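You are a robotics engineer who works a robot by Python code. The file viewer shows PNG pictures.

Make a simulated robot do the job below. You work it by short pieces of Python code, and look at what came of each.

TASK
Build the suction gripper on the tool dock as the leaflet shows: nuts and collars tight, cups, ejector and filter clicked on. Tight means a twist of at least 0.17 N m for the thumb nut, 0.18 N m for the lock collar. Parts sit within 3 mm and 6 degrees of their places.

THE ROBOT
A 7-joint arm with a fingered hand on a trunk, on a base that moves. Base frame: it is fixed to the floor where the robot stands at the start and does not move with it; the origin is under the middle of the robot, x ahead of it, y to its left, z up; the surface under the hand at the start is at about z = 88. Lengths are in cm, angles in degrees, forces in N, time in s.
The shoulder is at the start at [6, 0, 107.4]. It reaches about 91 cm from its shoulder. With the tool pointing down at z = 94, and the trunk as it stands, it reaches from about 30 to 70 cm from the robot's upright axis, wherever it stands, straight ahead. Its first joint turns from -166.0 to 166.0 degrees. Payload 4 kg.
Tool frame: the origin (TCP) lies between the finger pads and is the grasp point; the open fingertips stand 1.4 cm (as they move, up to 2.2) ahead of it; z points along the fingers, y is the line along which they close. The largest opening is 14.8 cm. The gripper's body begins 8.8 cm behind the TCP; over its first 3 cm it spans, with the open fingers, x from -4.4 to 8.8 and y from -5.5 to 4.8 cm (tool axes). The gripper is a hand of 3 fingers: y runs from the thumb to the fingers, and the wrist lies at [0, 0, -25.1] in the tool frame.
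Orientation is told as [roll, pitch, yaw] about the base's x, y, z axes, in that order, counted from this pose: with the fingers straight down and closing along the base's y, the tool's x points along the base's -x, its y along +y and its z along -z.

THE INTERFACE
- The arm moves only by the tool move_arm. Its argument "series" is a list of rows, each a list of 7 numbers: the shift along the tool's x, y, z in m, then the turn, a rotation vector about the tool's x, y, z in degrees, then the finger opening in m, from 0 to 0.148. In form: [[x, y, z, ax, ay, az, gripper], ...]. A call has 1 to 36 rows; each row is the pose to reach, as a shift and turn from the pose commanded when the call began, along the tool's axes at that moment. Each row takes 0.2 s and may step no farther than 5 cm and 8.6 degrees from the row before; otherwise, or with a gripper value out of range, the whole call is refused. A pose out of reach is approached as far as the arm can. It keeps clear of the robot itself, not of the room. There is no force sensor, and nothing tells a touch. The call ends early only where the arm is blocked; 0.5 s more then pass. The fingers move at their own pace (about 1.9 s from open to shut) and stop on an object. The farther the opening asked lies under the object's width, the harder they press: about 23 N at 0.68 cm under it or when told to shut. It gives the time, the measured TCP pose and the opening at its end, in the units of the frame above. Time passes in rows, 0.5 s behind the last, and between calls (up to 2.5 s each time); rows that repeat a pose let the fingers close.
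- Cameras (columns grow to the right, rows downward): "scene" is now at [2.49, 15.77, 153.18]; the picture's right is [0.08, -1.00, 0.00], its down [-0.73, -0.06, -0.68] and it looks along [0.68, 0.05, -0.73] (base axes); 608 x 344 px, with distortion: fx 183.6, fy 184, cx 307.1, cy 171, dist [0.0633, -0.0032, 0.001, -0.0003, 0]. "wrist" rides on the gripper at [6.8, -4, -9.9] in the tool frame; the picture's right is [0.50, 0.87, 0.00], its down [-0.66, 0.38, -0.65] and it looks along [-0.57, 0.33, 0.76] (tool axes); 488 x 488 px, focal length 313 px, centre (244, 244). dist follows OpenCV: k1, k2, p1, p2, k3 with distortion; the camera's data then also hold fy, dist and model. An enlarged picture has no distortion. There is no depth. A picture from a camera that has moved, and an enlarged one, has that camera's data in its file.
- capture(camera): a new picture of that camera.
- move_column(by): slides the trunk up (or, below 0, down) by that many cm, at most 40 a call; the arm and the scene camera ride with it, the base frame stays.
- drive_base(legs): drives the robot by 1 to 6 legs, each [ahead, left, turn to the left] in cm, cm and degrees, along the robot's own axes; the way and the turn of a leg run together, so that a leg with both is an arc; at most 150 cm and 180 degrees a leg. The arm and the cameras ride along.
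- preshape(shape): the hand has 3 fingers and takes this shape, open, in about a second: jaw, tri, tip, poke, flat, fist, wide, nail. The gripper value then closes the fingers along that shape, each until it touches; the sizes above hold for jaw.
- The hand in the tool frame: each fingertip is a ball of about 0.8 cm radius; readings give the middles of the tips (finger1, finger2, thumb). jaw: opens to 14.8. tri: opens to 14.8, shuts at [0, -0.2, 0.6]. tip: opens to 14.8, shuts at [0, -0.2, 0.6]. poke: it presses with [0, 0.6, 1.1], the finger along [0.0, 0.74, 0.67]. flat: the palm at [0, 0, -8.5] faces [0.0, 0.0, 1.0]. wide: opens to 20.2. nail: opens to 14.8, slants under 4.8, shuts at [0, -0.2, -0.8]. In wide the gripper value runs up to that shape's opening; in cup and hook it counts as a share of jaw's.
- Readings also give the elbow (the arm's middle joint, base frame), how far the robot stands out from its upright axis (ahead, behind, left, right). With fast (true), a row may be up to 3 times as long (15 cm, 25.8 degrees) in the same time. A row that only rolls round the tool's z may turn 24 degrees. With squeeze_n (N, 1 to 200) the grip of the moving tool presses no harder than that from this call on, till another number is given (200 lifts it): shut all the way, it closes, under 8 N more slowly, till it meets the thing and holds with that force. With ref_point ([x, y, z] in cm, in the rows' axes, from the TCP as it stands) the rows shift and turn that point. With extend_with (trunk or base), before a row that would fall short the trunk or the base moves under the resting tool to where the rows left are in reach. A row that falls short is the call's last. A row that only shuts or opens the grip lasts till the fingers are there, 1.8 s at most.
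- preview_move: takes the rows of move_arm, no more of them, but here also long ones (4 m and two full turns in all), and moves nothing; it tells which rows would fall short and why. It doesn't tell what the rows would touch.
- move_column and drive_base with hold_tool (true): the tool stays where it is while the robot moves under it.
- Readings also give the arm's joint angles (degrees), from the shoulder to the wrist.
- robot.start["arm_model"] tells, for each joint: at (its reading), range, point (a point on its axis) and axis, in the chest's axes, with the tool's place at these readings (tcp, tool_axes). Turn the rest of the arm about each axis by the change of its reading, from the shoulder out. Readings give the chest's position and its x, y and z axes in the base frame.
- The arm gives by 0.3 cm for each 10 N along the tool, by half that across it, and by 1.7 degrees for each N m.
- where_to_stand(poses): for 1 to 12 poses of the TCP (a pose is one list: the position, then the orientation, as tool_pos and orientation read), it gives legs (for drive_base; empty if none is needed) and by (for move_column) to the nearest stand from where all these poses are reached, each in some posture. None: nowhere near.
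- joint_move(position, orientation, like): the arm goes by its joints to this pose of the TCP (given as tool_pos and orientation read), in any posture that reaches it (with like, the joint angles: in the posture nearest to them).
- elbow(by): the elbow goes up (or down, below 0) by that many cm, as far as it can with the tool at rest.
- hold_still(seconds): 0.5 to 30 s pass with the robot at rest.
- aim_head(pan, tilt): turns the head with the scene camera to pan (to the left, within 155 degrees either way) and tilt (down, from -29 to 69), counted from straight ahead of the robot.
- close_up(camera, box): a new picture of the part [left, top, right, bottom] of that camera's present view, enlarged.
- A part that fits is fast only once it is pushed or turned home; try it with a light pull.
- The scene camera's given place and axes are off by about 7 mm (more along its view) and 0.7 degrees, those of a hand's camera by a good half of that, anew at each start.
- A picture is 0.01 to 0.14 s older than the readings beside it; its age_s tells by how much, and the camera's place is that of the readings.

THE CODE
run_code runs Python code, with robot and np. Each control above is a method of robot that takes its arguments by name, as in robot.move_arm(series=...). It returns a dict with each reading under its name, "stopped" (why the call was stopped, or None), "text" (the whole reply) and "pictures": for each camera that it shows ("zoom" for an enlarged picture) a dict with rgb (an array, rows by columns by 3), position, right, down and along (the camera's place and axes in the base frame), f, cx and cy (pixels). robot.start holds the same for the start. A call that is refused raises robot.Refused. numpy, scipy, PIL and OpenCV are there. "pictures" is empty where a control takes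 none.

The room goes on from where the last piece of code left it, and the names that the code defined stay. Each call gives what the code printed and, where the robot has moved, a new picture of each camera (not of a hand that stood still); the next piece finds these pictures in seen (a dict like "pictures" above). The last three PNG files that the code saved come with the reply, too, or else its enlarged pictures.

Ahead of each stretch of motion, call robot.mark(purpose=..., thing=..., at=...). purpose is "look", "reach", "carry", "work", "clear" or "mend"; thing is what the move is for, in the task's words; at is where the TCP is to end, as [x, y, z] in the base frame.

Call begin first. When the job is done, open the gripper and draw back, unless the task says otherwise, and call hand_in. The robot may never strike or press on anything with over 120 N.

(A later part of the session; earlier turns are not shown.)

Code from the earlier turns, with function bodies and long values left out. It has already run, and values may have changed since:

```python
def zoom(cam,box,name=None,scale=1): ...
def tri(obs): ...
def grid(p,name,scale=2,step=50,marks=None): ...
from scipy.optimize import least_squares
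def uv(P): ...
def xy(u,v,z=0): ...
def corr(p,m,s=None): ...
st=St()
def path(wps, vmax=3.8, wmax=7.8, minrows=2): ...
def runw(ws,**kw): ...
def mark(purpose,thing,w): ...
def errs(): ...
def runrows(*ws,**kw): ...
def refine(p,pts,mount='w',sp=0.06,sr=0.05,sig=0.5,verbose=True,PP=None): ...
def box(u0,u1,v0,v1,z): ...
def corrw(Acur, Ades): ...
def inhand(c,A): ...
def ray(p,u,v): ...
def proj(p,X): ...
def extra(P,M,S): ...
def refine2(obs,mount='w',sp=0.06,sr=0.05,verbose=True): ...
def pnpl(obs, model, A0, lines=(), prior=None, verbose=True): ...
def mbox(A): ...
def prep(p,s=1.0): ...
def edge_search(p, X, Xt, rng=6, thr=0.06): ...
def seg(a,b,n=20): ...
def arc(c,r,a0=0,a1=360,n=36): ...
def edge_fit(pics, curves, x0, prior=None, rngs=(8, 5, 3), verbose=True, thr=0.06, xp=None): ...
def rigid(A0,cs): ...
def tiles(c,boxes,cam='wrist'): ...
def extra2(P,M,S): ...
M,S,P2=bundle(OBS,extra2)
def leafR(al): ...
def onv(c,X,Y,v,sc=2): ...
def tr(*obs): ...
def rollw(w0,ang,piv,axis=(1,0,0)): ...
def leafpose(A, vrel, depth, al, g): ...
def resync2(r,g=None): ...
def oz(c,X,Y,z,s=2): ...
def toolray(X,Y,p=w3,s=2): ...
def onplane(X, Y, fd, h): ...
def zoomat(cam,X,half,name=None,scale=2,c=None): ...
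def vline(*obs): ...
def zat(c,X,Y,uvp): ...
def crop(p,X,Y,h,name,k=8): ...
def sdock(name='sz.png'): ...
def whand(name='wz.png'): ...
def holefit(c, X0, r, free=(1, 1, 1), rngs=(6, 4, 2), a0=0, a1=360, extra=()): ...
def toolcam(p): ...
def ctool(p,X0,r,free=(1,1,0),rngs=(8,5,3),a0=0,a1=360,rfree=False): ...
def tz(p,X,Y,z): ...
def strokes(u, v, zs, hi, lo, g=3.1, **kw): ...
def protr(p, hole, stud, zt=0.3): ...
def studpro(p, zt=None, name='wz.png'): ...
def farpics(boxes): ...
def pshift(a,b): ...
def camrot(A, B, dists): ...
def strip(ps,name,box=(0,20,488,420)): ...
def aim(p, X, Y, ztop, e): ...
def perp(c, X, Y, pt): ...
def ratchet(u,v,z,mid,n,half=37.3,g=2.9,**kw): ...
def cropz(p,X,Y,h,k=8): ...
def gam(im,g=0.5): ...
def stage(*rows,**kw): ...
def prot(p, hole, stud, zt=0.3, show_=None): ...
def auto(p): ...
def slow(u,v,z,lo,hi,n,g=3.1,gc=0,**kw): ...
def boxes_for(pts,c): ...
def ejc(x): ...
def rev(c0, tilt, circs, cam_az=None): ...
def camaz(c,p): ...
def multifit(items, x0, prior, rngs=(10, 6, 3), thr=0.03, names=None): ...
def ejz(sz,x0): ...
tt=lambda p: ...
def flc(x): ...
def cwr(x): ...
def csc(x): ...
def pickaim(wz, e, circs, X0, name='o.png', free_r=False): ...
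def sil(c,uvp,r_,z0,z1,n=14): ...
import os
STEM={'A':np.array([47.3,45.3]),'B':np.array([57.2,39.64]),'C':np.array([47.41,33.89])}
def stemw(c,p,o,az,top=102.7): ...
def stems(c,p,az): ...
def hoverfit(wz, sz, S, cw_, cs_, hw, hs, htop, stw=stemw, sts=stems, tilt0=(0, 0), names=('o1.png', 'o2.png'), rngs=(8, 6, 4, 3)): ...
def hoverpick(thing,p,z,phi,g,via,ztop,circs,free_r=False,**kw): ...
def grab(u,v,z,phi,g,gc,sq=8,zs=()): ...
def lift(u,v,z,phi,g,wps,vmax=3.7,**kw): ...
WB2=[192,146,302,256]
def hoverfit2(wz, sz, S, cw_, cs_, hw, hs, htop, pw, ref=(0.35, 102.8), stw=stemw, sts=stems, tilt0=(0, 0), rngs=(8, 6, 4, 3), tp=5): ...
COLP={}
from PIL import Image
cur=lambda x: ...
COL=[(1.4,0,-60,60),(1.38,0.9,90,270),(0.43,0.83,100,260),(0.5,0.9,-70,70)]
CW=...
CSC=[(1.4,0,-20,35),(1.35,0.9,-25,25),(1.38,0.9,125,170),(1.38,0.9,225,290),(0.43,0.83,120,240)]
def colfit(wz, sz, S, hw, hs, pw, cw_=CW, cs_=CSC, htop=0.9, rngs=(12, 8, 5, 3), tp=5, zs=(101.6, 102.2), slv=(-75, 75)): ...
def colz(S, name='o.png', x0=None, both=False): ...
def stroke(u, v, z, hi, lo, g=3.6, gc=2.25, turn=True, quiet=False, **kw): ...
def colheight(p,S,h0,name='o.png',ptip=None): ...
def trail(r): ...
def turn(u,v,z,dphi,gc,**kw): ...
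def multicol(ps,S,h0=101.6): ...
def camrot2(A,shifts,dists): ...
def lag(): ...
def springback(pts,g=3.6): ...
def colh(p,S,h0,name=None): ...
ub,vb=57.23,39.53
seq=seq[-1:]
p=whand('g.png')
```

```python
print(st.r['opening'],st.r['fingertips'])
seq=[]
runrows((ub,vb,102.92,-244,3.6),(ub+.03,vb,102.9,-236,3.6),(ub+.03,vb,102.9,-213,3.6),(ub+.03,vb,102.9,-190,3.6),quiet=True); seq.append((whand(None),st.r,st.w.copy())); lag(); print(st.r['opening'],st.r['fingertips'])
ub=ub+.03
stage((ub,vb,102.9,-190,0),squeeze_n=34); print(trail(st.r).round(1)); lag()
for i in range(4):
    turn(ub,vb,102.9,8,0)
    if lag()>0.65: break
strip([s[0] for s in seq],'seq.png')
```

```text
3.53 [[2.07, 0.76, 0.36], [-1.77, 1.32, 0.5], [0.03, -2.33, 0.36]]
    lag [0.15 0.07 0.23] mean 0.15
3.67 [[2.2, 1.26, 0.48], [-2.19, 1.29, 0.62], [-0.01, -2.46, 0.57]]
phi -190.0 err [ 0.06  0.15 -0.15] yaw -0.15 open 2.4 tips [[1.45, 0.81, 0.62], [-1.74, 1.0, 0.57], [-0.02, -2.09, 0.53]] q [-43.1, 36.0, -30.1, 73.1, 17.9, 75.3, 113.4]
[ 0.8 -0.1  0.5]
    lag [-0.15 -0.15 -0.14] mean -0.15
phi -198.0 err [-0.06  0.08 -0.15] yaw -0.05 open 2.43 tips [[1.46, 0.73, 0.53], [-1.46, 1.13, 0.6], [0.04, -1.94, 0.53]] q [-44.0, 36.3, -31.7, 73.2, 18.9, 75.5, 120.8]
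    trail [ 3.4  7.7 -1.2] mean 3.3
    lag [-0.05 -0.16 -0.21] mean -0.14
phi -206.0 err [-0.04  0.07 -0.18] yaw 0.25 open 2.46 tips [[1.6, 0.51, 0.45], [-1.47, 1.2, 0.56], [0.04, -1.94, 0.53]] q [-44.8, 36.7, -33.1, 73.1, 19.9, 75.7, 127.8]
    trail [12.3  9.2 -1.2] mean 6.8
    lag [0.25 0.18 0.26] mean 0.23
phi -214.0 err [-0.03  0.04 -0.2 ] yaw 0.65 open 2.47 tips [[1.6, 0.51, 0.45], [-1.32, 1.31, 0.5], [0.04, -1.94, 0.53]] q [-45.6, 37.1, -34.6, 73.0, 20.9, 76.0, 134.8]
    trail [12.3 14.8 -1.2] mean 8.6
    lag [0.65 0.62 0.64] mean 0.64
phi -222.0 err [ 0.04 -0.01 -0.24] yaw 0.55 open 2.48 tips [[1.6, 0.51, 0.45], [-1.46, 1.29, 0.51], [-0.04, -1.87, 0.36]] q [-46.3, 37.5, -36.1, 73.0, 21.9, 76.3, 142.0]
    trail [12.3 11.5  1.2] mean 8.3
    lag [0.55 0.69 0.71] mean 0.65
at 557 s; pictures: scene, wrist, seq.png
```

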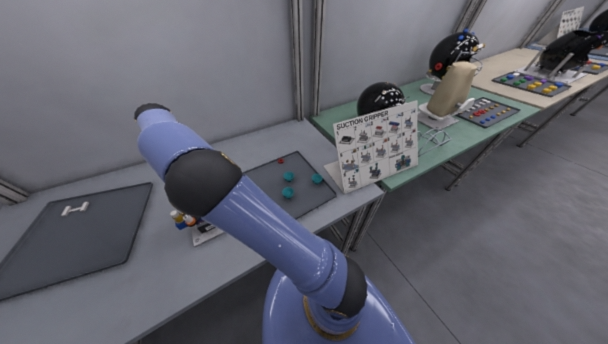

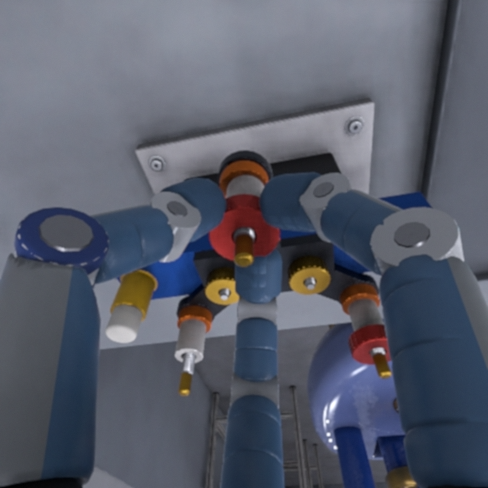

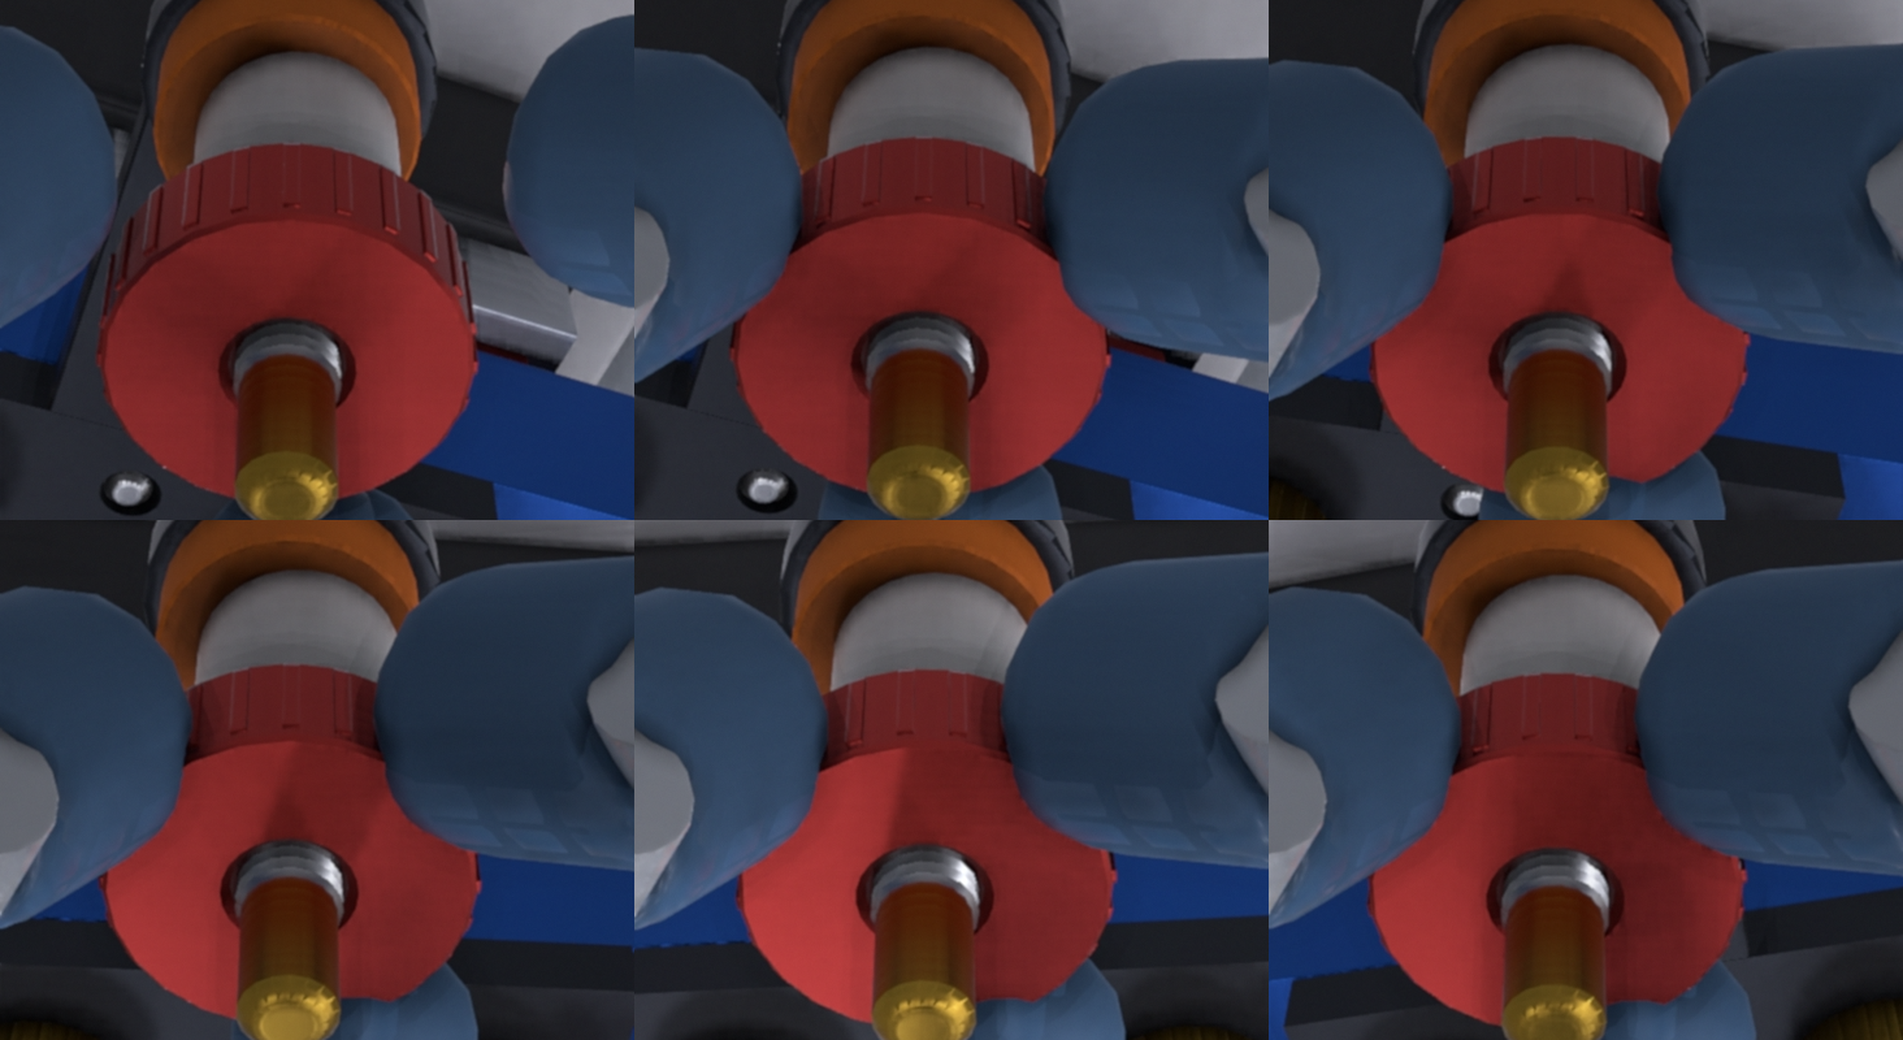

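```python
springback([(355,120,89.5),(157,140,89.5),(145,330,101),(335,410,70),(445,60,89.3),(175,440,5),(330,290,99.5)])
p=whand('g.png'); print(st.r['opening'],st.r['fingertips'])
```

```text
lag [0.55 0.69 0.71] mean 0.65
    lag [-0.05 -0.08 -0.02] mean -0.05
    [([12.0, -10.899999618530273], 1.0), ([13.699999809265137, 2.200000047683716], 0.87), ([23.100000381469727, 0.20000000298023224], 0.99), ([25.700000762939453, -3.700000047683716], 0.99), ([8.699999809265137, -1.100000023841858], 1.0), ([26.200000762939453, 8.100000381469727], 0.99), ([21.0, -8.199999809265137], 0.99)]
   hand moved (tool axes) [-0.026 -0.138 -0.101  0.095  0.067  0.636] +- [0.002 0.003 0.003 0.009 0.006 0.006] res [-1.5  7.   3.9 -0.8 -1.3  4.2 -0.5 -8.  -1.8 -2.7 -1.7  1.8]
dq [-0.2  0.  -0.2 -0.1  0.1  0.1  0.8] by readings 0.70 deg
shift (u,v,z) [0.074 0.12  0.101] clockwise spring-back 0.64 deg, from the swing -0.08 -> twist about 0.41 N m
3.55 [[2.09, 1.02, 0.48], [-2.16, 1.52, 0.51], [-0.04, -2.43, 0.44]]
at 558 s; pictures: scene, wrist, far.png, g.png
```

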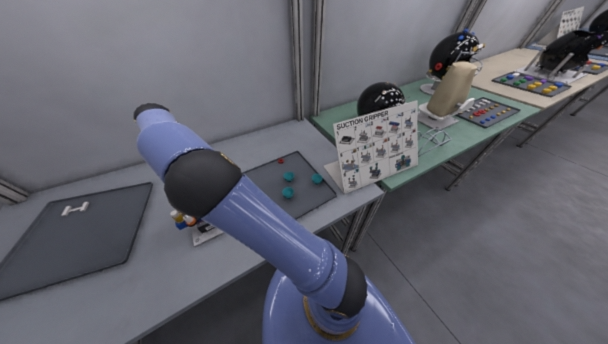

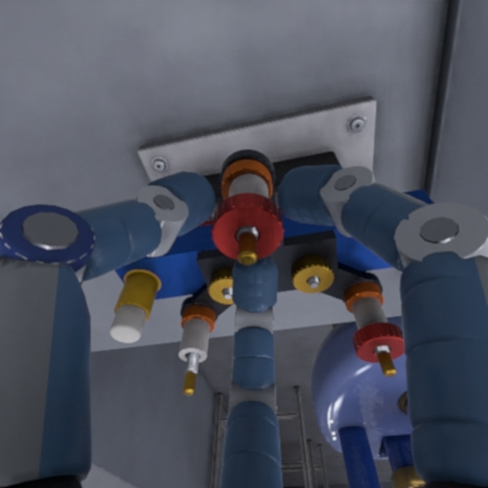

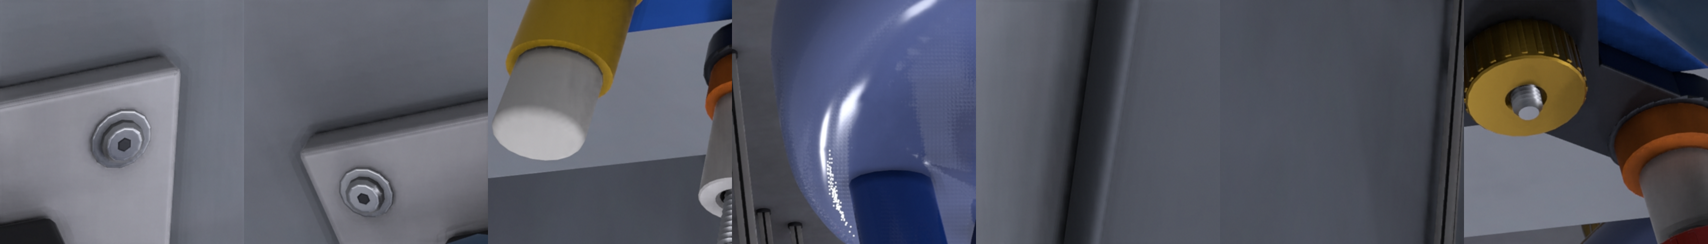

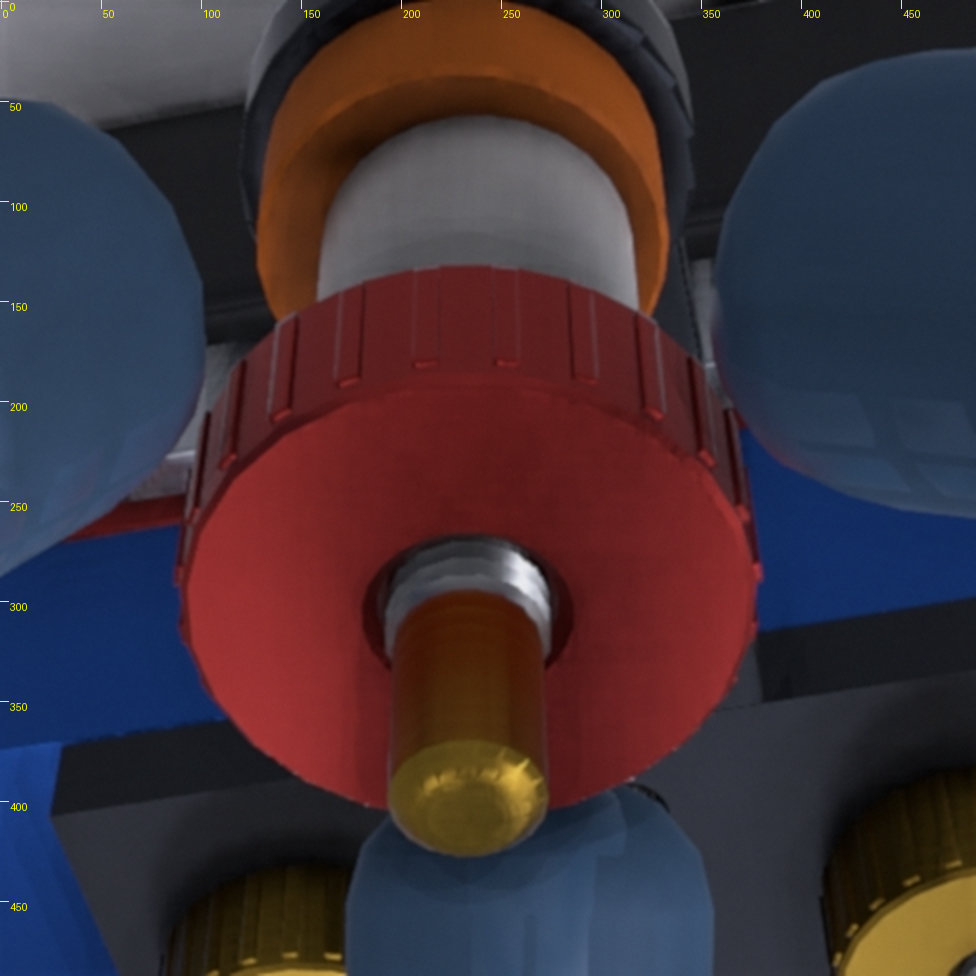

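```python
P=(COLP['2'][0]+.02,COLP['2'][1]-0.05)
mark('clear','lock collar',(ub,vb,106.3))
wz,e=hoverpick('lock collar',P,92.4,-88,3.7,[(ub,vb,103.4,-222,3.7),(ub,vb,105.3,-221,3.7),(58.3,36.5,106.8,-208,3.7),(63,21,103.5,-150,3.7),(67.3,7.4,97.5,-95,3.7)],89.6,COL,fast=True,wmax=13)
sdock('s.png')
print(pickaim(wz,e,COL,P))
```

```text
t 561.3 tcp [68.    6.07 92.27] cmd [67.99  5.92 92.4 ] err [ 0.02  0.15 -0.13] [0.11 0.09 0.05] open 3.59 tips [[2.29, 1.34, 0.65], [-2.32, 1.4, 0.6], [0.07, -2.62, 0.56]] 
  q [5.0, 52.7, -11.5, 57.7, 9.7, 70.5, -17.4] elbow [ 37.  14. 125.] chest [  2.71  17.19 107.24] stopped None
   tool [ 0.02  0.15 -0.13  0.1   0.1   0.05]
   cam [ 0.1   0.04 -0.17  0.    0.13  0.09]
   fk [ 0.16  0.18 -0.11  0.02  0.08  0.03]
  fit n 73 inliers 64
  part [68.132  5.937  0.99   1.   ]
  in tool [-0.02  0.05  2.66] move [-0.   -0.02]
(np.float64(67.98427854196223), np.float64(5.899015684459299))
at 561 s; pictures: scene, wrist, wf.png, s.png, o.png
```

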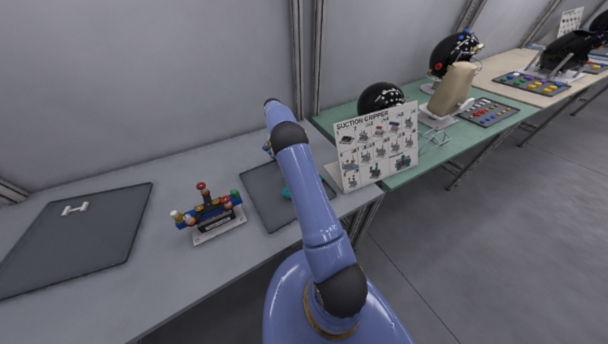

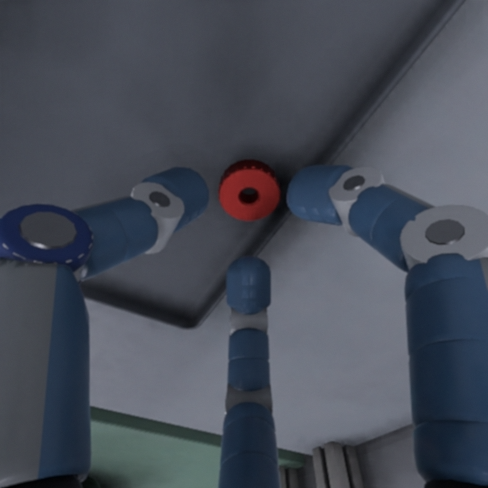

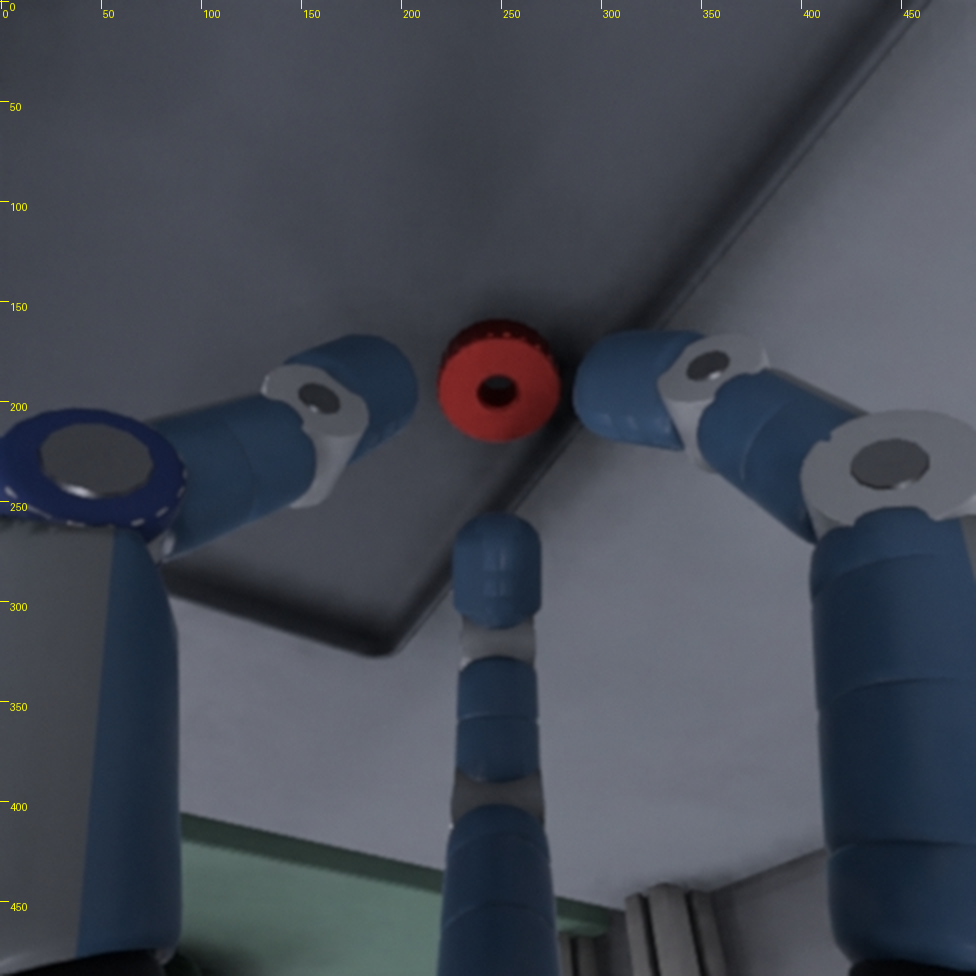

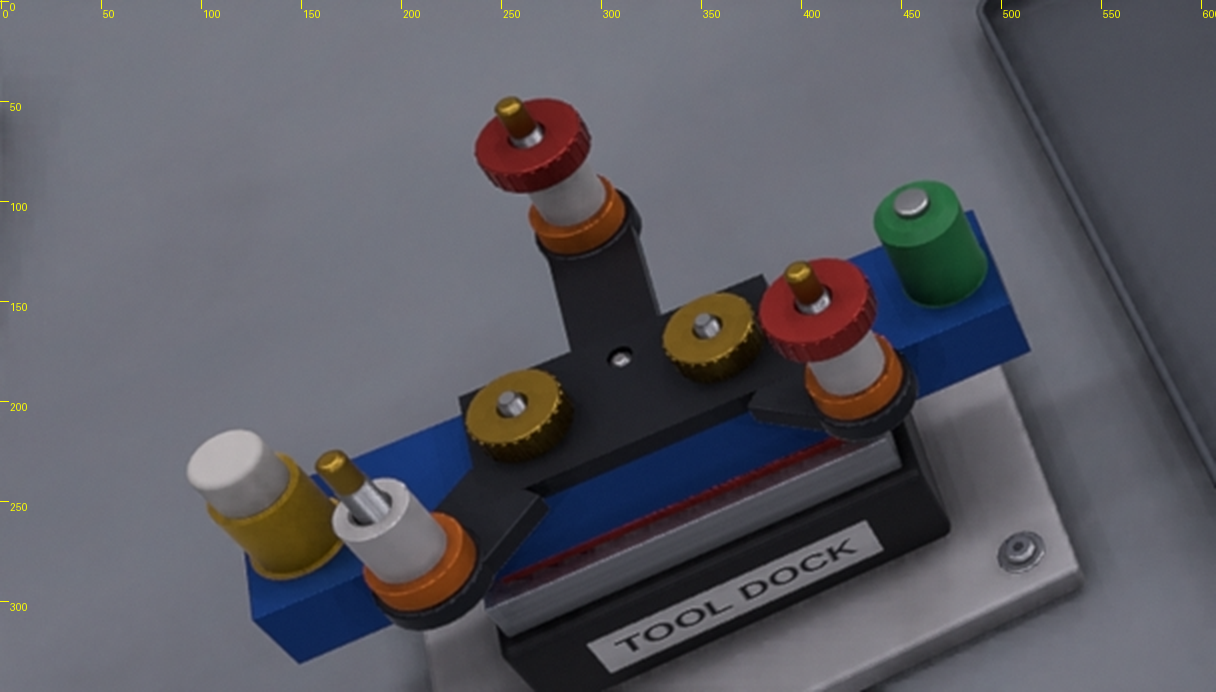

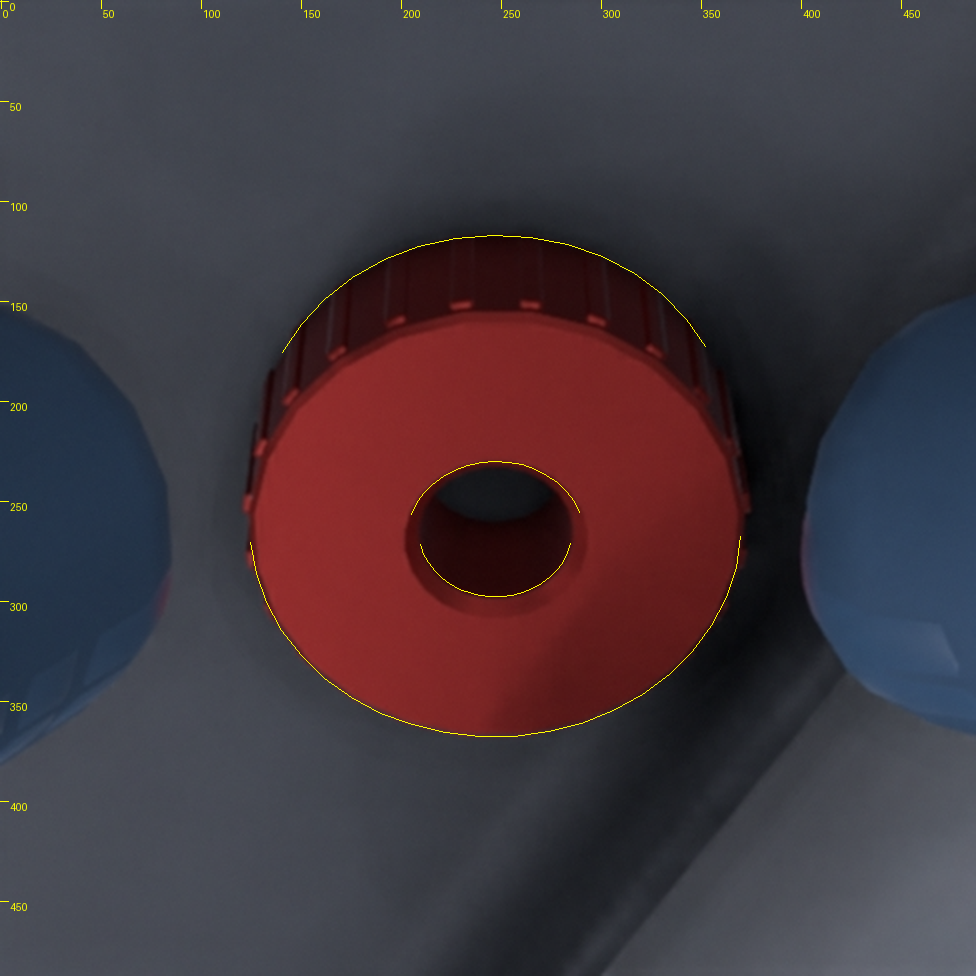

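```python
us,vs=68.0,5.9
mark('reach','lock collar',(us,vs,89.87))
wz=grab(us,vs,89.87,-88,3.7,2.3,8)
```

```text
t 562.4 tcp [67.99  6.01 89.75] cmd [68.    5.9  89.87] err [-0.01  0.11 -0.12] [0.11 0.09 0.05] open 3.53 tips [[2.25, 1.18, 0.63], [-2.32, 1.13, 0.65], [0.07, -2.62, 0.56]] 
  q [5.0, 54.0, -11.2, 59.6, 9.8, 67.4, -17.6] elbow [ 38.  14. 124.] chest [  2.66  17.19 107.25] stopped None
t 563.1 tcp [67.95  6.03 89.86] cmd [68.    5.9  89.87] err [-0.05  0.13 -0.01] [0.   0.   0.05] open 2.81 tips [[1.83, 0.96, 0.52], [-1.76, 1.02, 0.45], [0.04, -2.0, 0.57]] 
  q [5.0, 53.9, -11.2, 59.7, 9.8, 67.2, -17.6] elbow [ 38.  14. 124.] chest [  2.7   17.19 107.24] stopped None
at 563 s; pictures: scene, wrist, g.png
```

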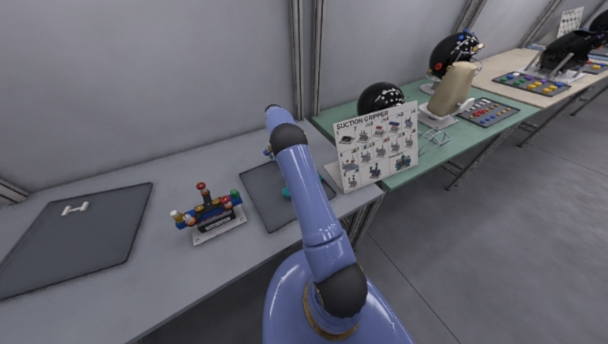

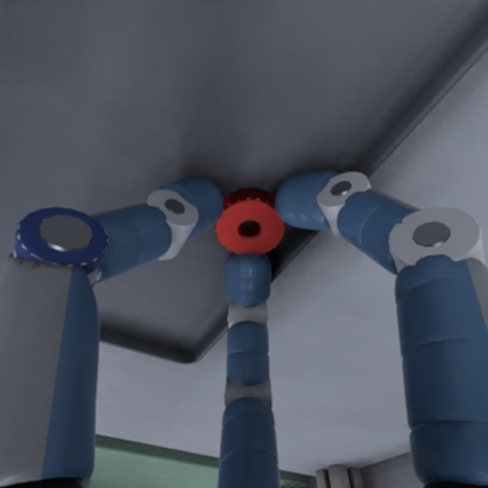

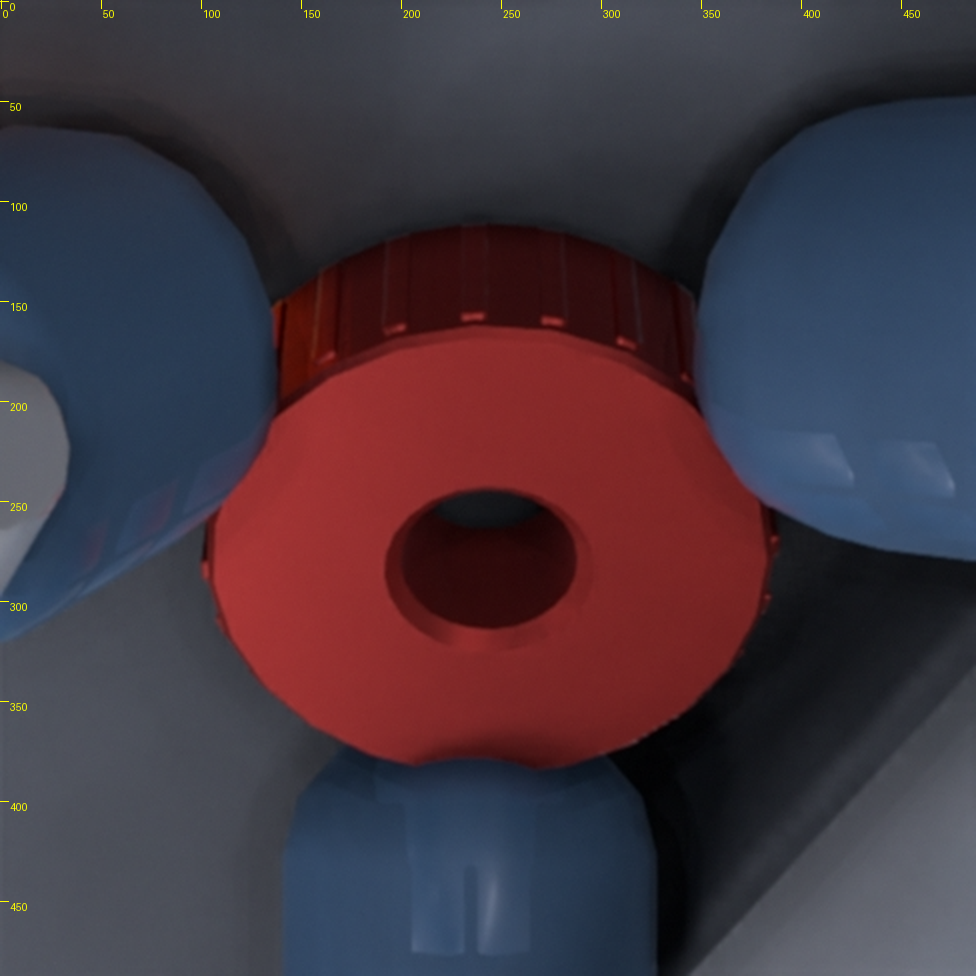

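```python
def lift2(u,v,z,phi,g,wps,vmax=3.7,wmax=11,dzs=(0.1,0.3,0.75),**kw):
    ws=[(u,v,z+dz,phi,g) for dz in dzs]
    w0=st.w.copy(); st.w=np.array(list(ws[-1])+[0,0],float)
    ws+=path([(u,v,z+2.8,phi,g)]+list(wps),vmax,wmax); st.w=w0; print(len(ws),'rows')
    return runw(ws,fast=True,**kw)
ua,va=47.22,45.2
mark('carry','lock collar',(ua,va,105.8))
r=lift2(us,vs,89.87,-88,2.3,[(66.8,8.5,99,-73,2.3),(58,25,106.3,10,2.3),(49.3,41.5,107,96,2.3),(ua,va,105.8,110,2.3)])
e=errs(); wz=zoom('wrist',WB2); grid(wz,'w.png',2); sz=zoomat('scene',xy(*STEM['A'],104.2),14,name='s.png'); sc=corr(sz,M['s'])
```

```text
24 rows
t 568.4 tcp [ 47.24  45.35 105.63] cmd [ 47.22  45.2  105.8 ] err [ 0.02  0.15 -0.17] [-0.02  0.1   0.15] open 2.73 tips [[1.71, 0.98, 0.54], [-1.69, 0.96, 0.46], [-0.05, -1.84, 0.5]] 
  q [-12.8, 24.4, 32.2, 86.2, -13.3, 73.3, -153.7] elbow [ 24.  23. 137.] chest [  2.72  17.21 107.3 ] stopped None
   tool [ 0.02  0.15 -0.17 -0.03  0.09  0.15]
   cam [-0.03  0.2  -0.18 -0.09  0.06  0.37]
   fk [ 0.01  0.18 -0.12 -0.07  0.05  0.17]
at 568 s; pictures: scene, wrist, w.png, s.png
```

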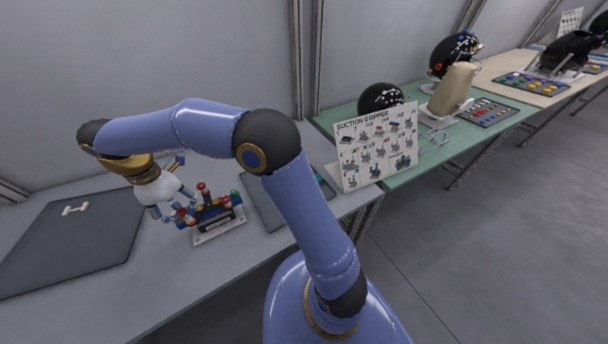

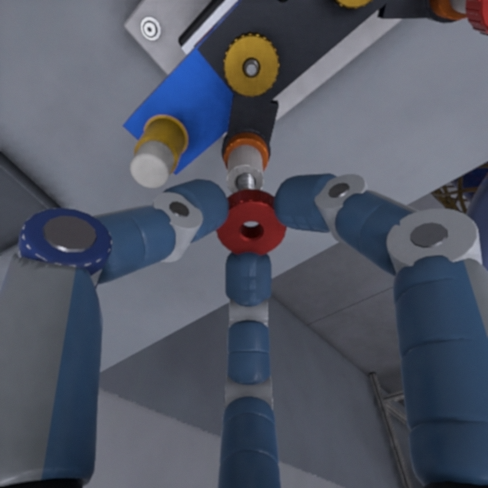

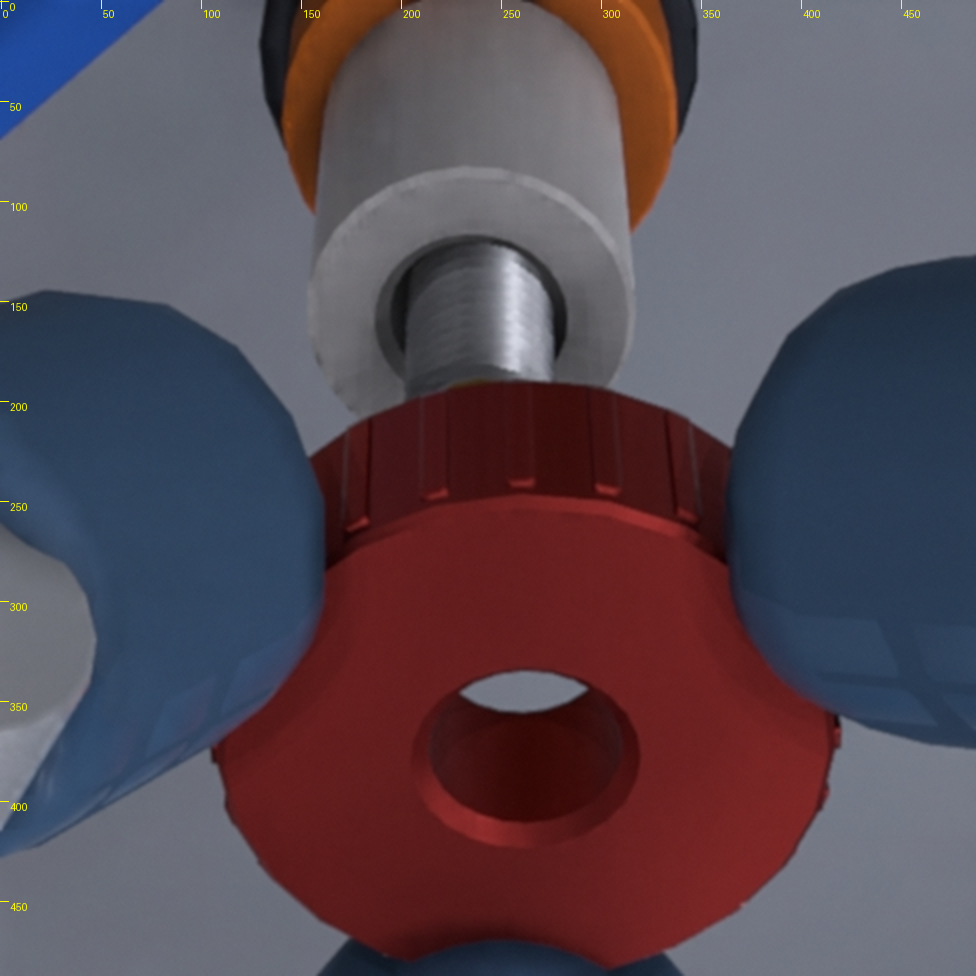

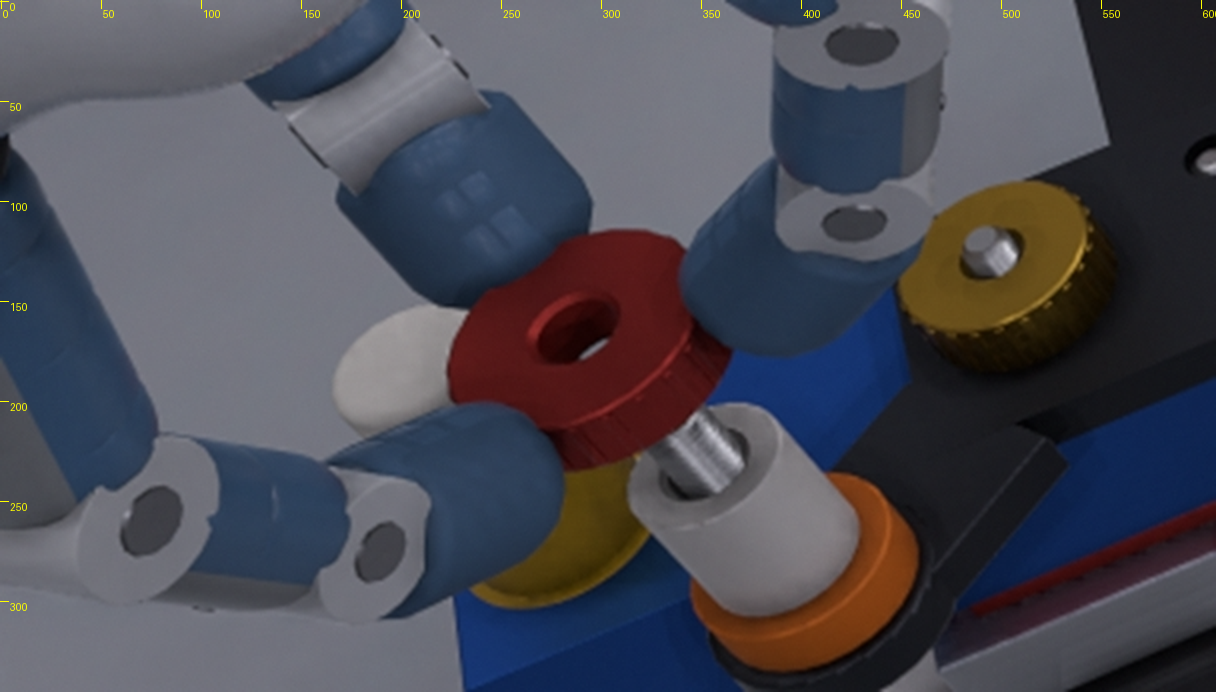

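```python
def colfit2(wz,sz,S,hw,hs,pw,cw_=CW,cs_=CSC,htop=0.9,rngs=(12,8,5,3),tp=5,zs=(101.7,102.3),slv=(-75,75),zss=(101.8,102.4)):
    cw=corr(wz,M['w']); aw=camaz(cw,S); as_=camaz(sz,S); a=np.radians(aw)
    P0=np.array([S[0]+.9*np.cos(a),S[1]+.9*np.sin(a),101.54])
    o=least_squares(lambda o:np.r_[np.ravel(proj(cw,xy(*(P0+o))))-(np.array(pw)/2-.5),(o-[-0.1,0.1,0.2])/.1],np.zeros(3)).x
    cw2=dict(cw); cw2['position']=cw['position']-xy(*o)
    X,er=tri([(cw2,hw[0]/2-.5,hw[1]/2-.5),(sz,hs[0]/2-.5,hs[1]/2-.5)]); X=uv(X); print('  start',o.round(2),X.round(2),np.round(er,2))
    cwr=lambda x:rev(x[:3]+x[7:10],x[3:5],cw_,aw)+(sil(cw,x[5:7]+x[7:9],0.4,zs[0]+x[9],zs[1]+x[9],10) if zs else [])+rev(np.r_[x[5:7]+x[10:12],x[12]]+x[7:10],(0,0),[(0.9,-0.03,*slv),(0.52,0,-80,80),(0.9,-2.2,-50,50)],aw)
    csc=lambda x:rev(x[:3],x[3:5],cs_,as_)+sil(sz,x[5:7],0.4,zss[0],zss[1],10)+rev(np.r_[x[5:7]+x[10:12],x[12]],(0,0),[(0.9,-0.03,-110,110),(0.52,0,-80,80),(0.9,-2.2,-70,70)],as_)
    x0=np.r_[X[:2],X[2]-htop,0,0,S,o,0,0,101.57]
    x=multifit([(cw,cwr),(sz,csc)],x0,[1,1,1,tp,tp,.1,.1,.15,.15,.15,.04,.04,.01],rngs=rngs,names=['o1.png','o2.png'])
    print('  foot',x[:3].round(2),'lean',x[3:5].round(1),'stem',x[5:7].round(2),'wrist off',x[7:10].round(2),'sleeve',x[10:].round(2),'| offset at foot',(x[:2]-x[5:7]).round(3))
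    a=Image.open('o1.png').resize((692,692),Image.LANCZOS); b=Image.open('o2.png'); pc=(np.ravel(proj(sz,xy(S[0],S[1],x[2])))+.5)*2
    l=int(np.clip(pc[0]-346,0,b.size[0]-692)); b=b.crop((l,0,l+692,692))
    Image.fromarray(np.hstack([np.asarray(a),np.asarray(b)])).save('fit.png'); os.remove('o1.png'); os.remove('o2.png')
    return x
x=colfit2(wz,sc,STEM['A'],(525,757),(573,329),(470,166))
```

```text
start [-0.01  0.19  0.2 ] [ 47.04  45.27 105.2 ] [0.05 0.05]
  fit n 272 inliers 202
  foot [ 47.12  45.31 104.25] lean [-2.7 -0.4] stem [47.37 45.33] wrist off [-0.07  0.11  0.23] sleeve [  0.01   0.06 101.57] | offset at foot [-0.25  -0.016]
at 568 s; pictures: fit.png
```

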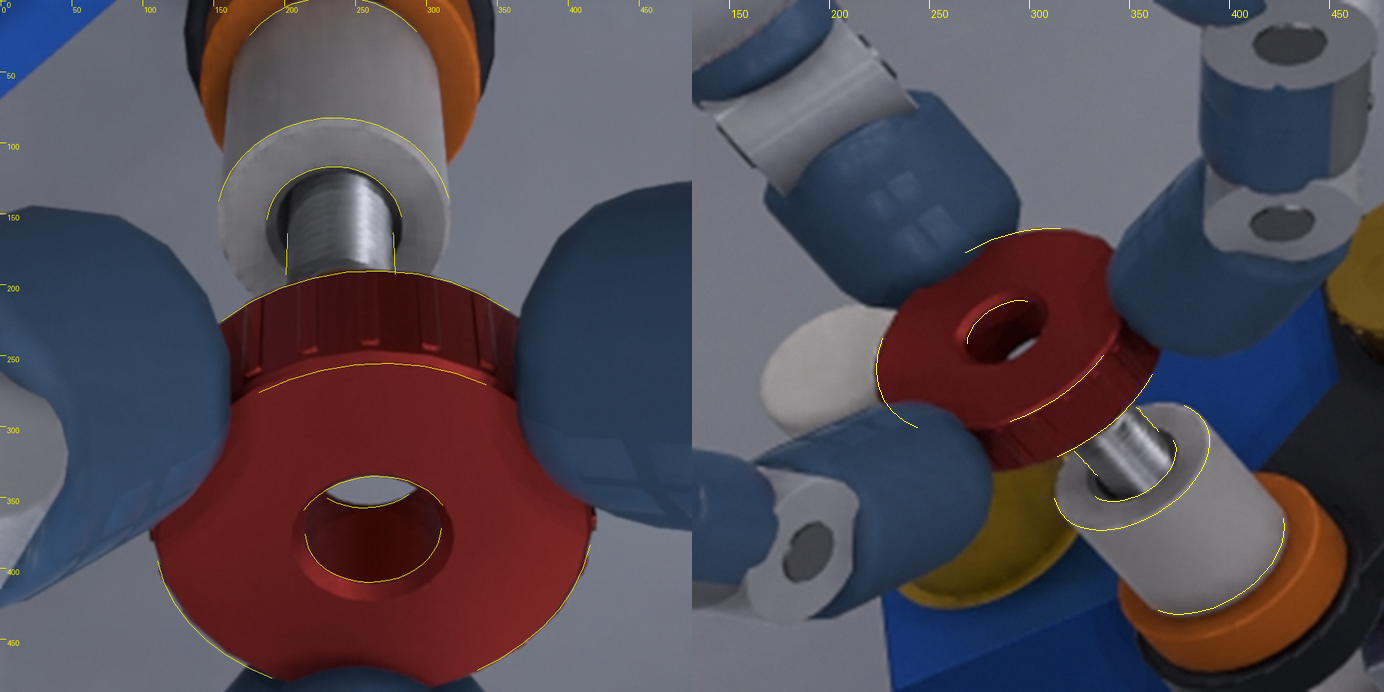

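```python
ua,va=47.41,45.21
r=runrows((ua,va,105.75,110,2.3))
wz=zoom('wrist',WB2); grid(wz,'w.png',2); sz=zoomat('scene',xy(*STEM['A'],104.2),14,name='s.png'); sc=corr(sz,M['s'])
```

```text
t 569.0 tcp [ 47.5   45.22 105.64] cmd [ 47.41  45.21 105.75] err [ 0.09  0.01 -0.11] [0.1  0.02 0.05] open 2.73 tips [[1.71, 0.98, 0.54], [-1.69, 0.96, 0.46], [-0.05, -1.84, 0.5]] 
  q [-12.7, 24.7, 32.2, 85.9, -13.4, 73.3, -153.8] elbow [ 25.  22. 137.] chest [  2.7  17.2 107.3] stopped None
at 569 s; pictures: scene, wrist, w.png, s.png
```

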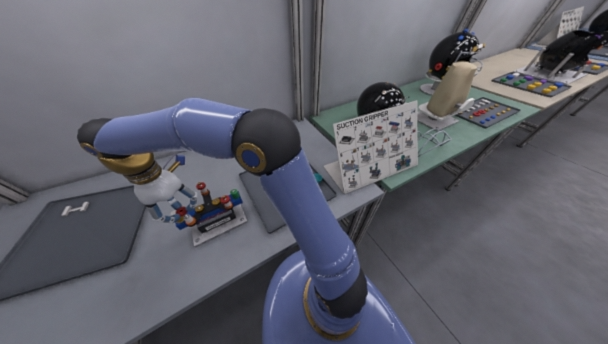

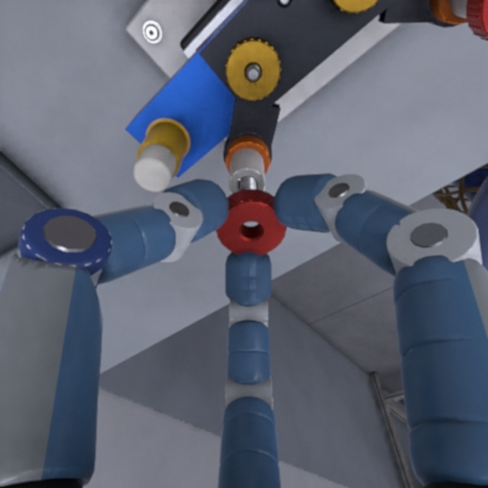

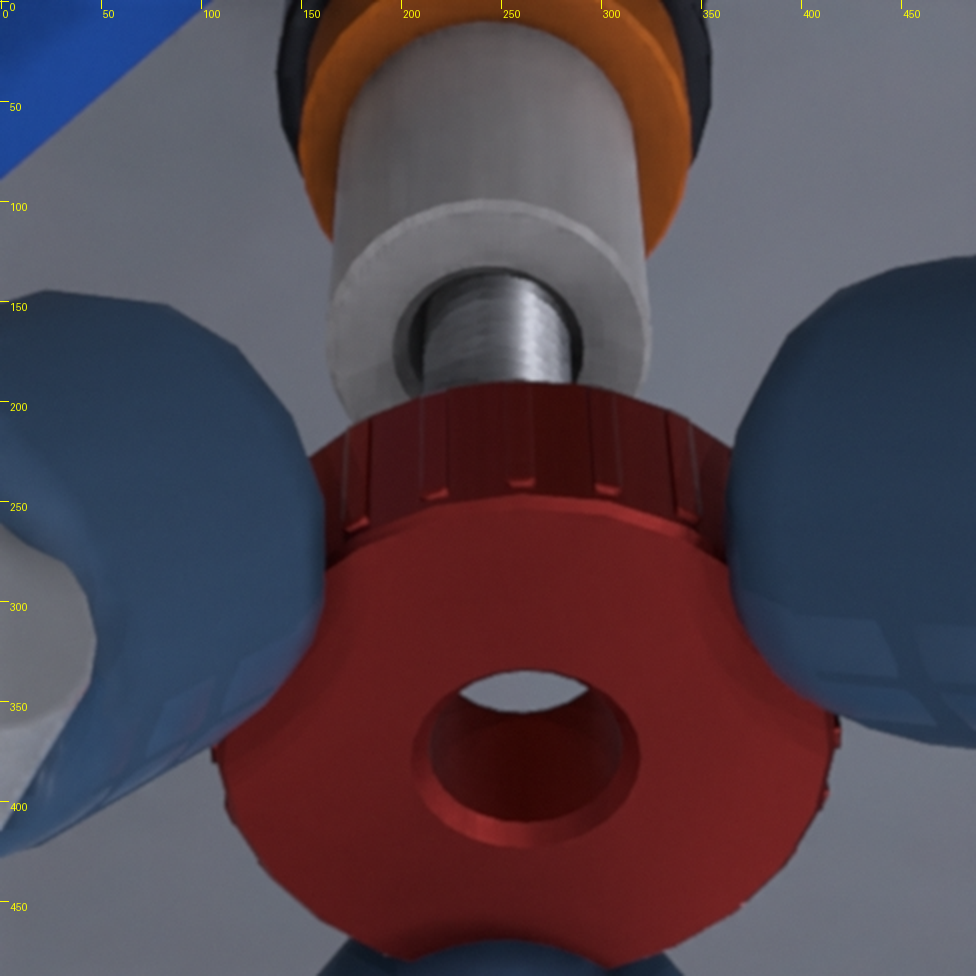

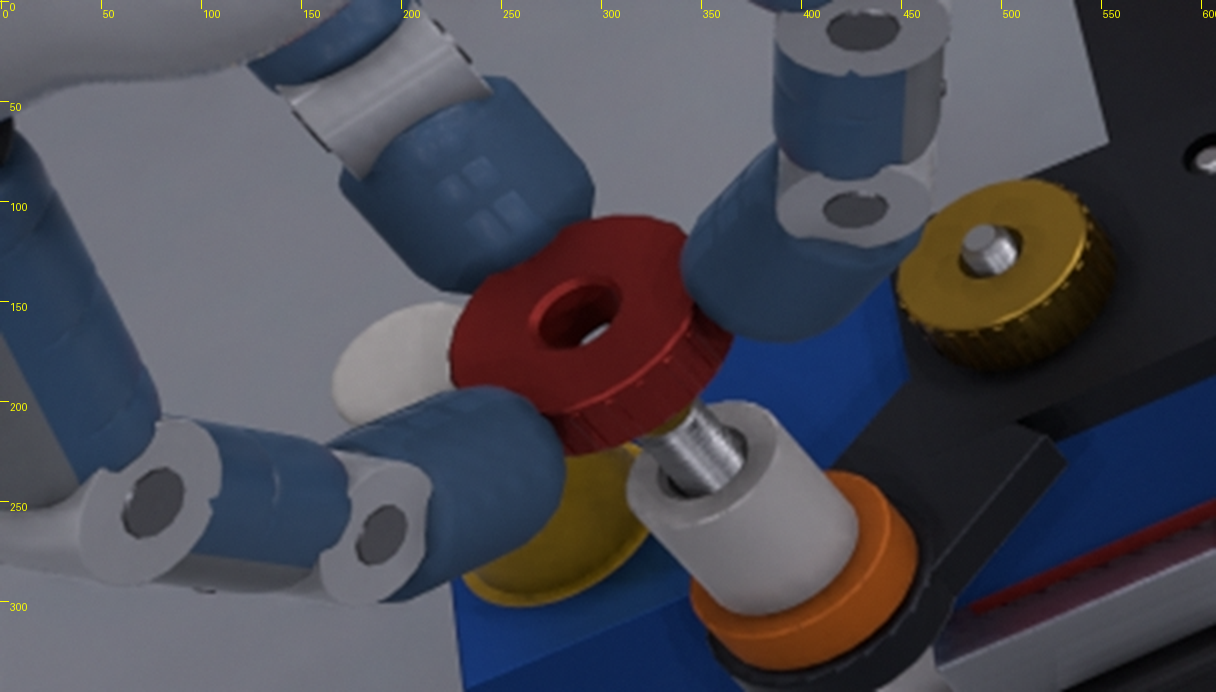

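```python
x=colfit2(wz,sc,STEM['A'],(525,757),(575,314),(488,198))
off=x[:2]-x[5:7]
if np.linalg.norm(off)<0.13:
    ua,va=st.w[0]-0.5*off[0],st.w[1]-0.5*off[1]
    r=runrows(*[(ua,va,z,110,2.3) for z in (105.45,105.1,104.7,104.2,103.75,103.4,103.15)])
    wz=whand('g.png')
```

```text
start [-0.08  0.08  0.19] [ 47.23  45.21 105.18] [0.06 0.06]
  fit n 274 inliers 194
  foot [ 46.59  44.98 105.04] lean [-2.3 -0.2] stem [46.67 45.05] wrist off [ 0.58  0.26 -0.61] sleeve [ -0.01   0.05 102.41] | offset at foot [-0.083 -0.069]
t 570.6 tcp [ 47.43  45.29 103.19] cmd [ 47.45  45.24 103.15] err [-0.02  0.05  0.04] [ 0.12 -0.08  0.05] open 2.74 tips [[1.71, 0.98, 0.54], [-1.69, 0.96, 0.46], [0.01, -1.79, 0.41]] 
  q [-12.9, 25.9, 31.9, 88.4, -14.2, 69.7, -153.1] elbow [ 25.  23. 136.] chest [  2.67  17.18 107.31] stopped None
at 571 s; pictures: scene, wrist, fit.png, g.png
```

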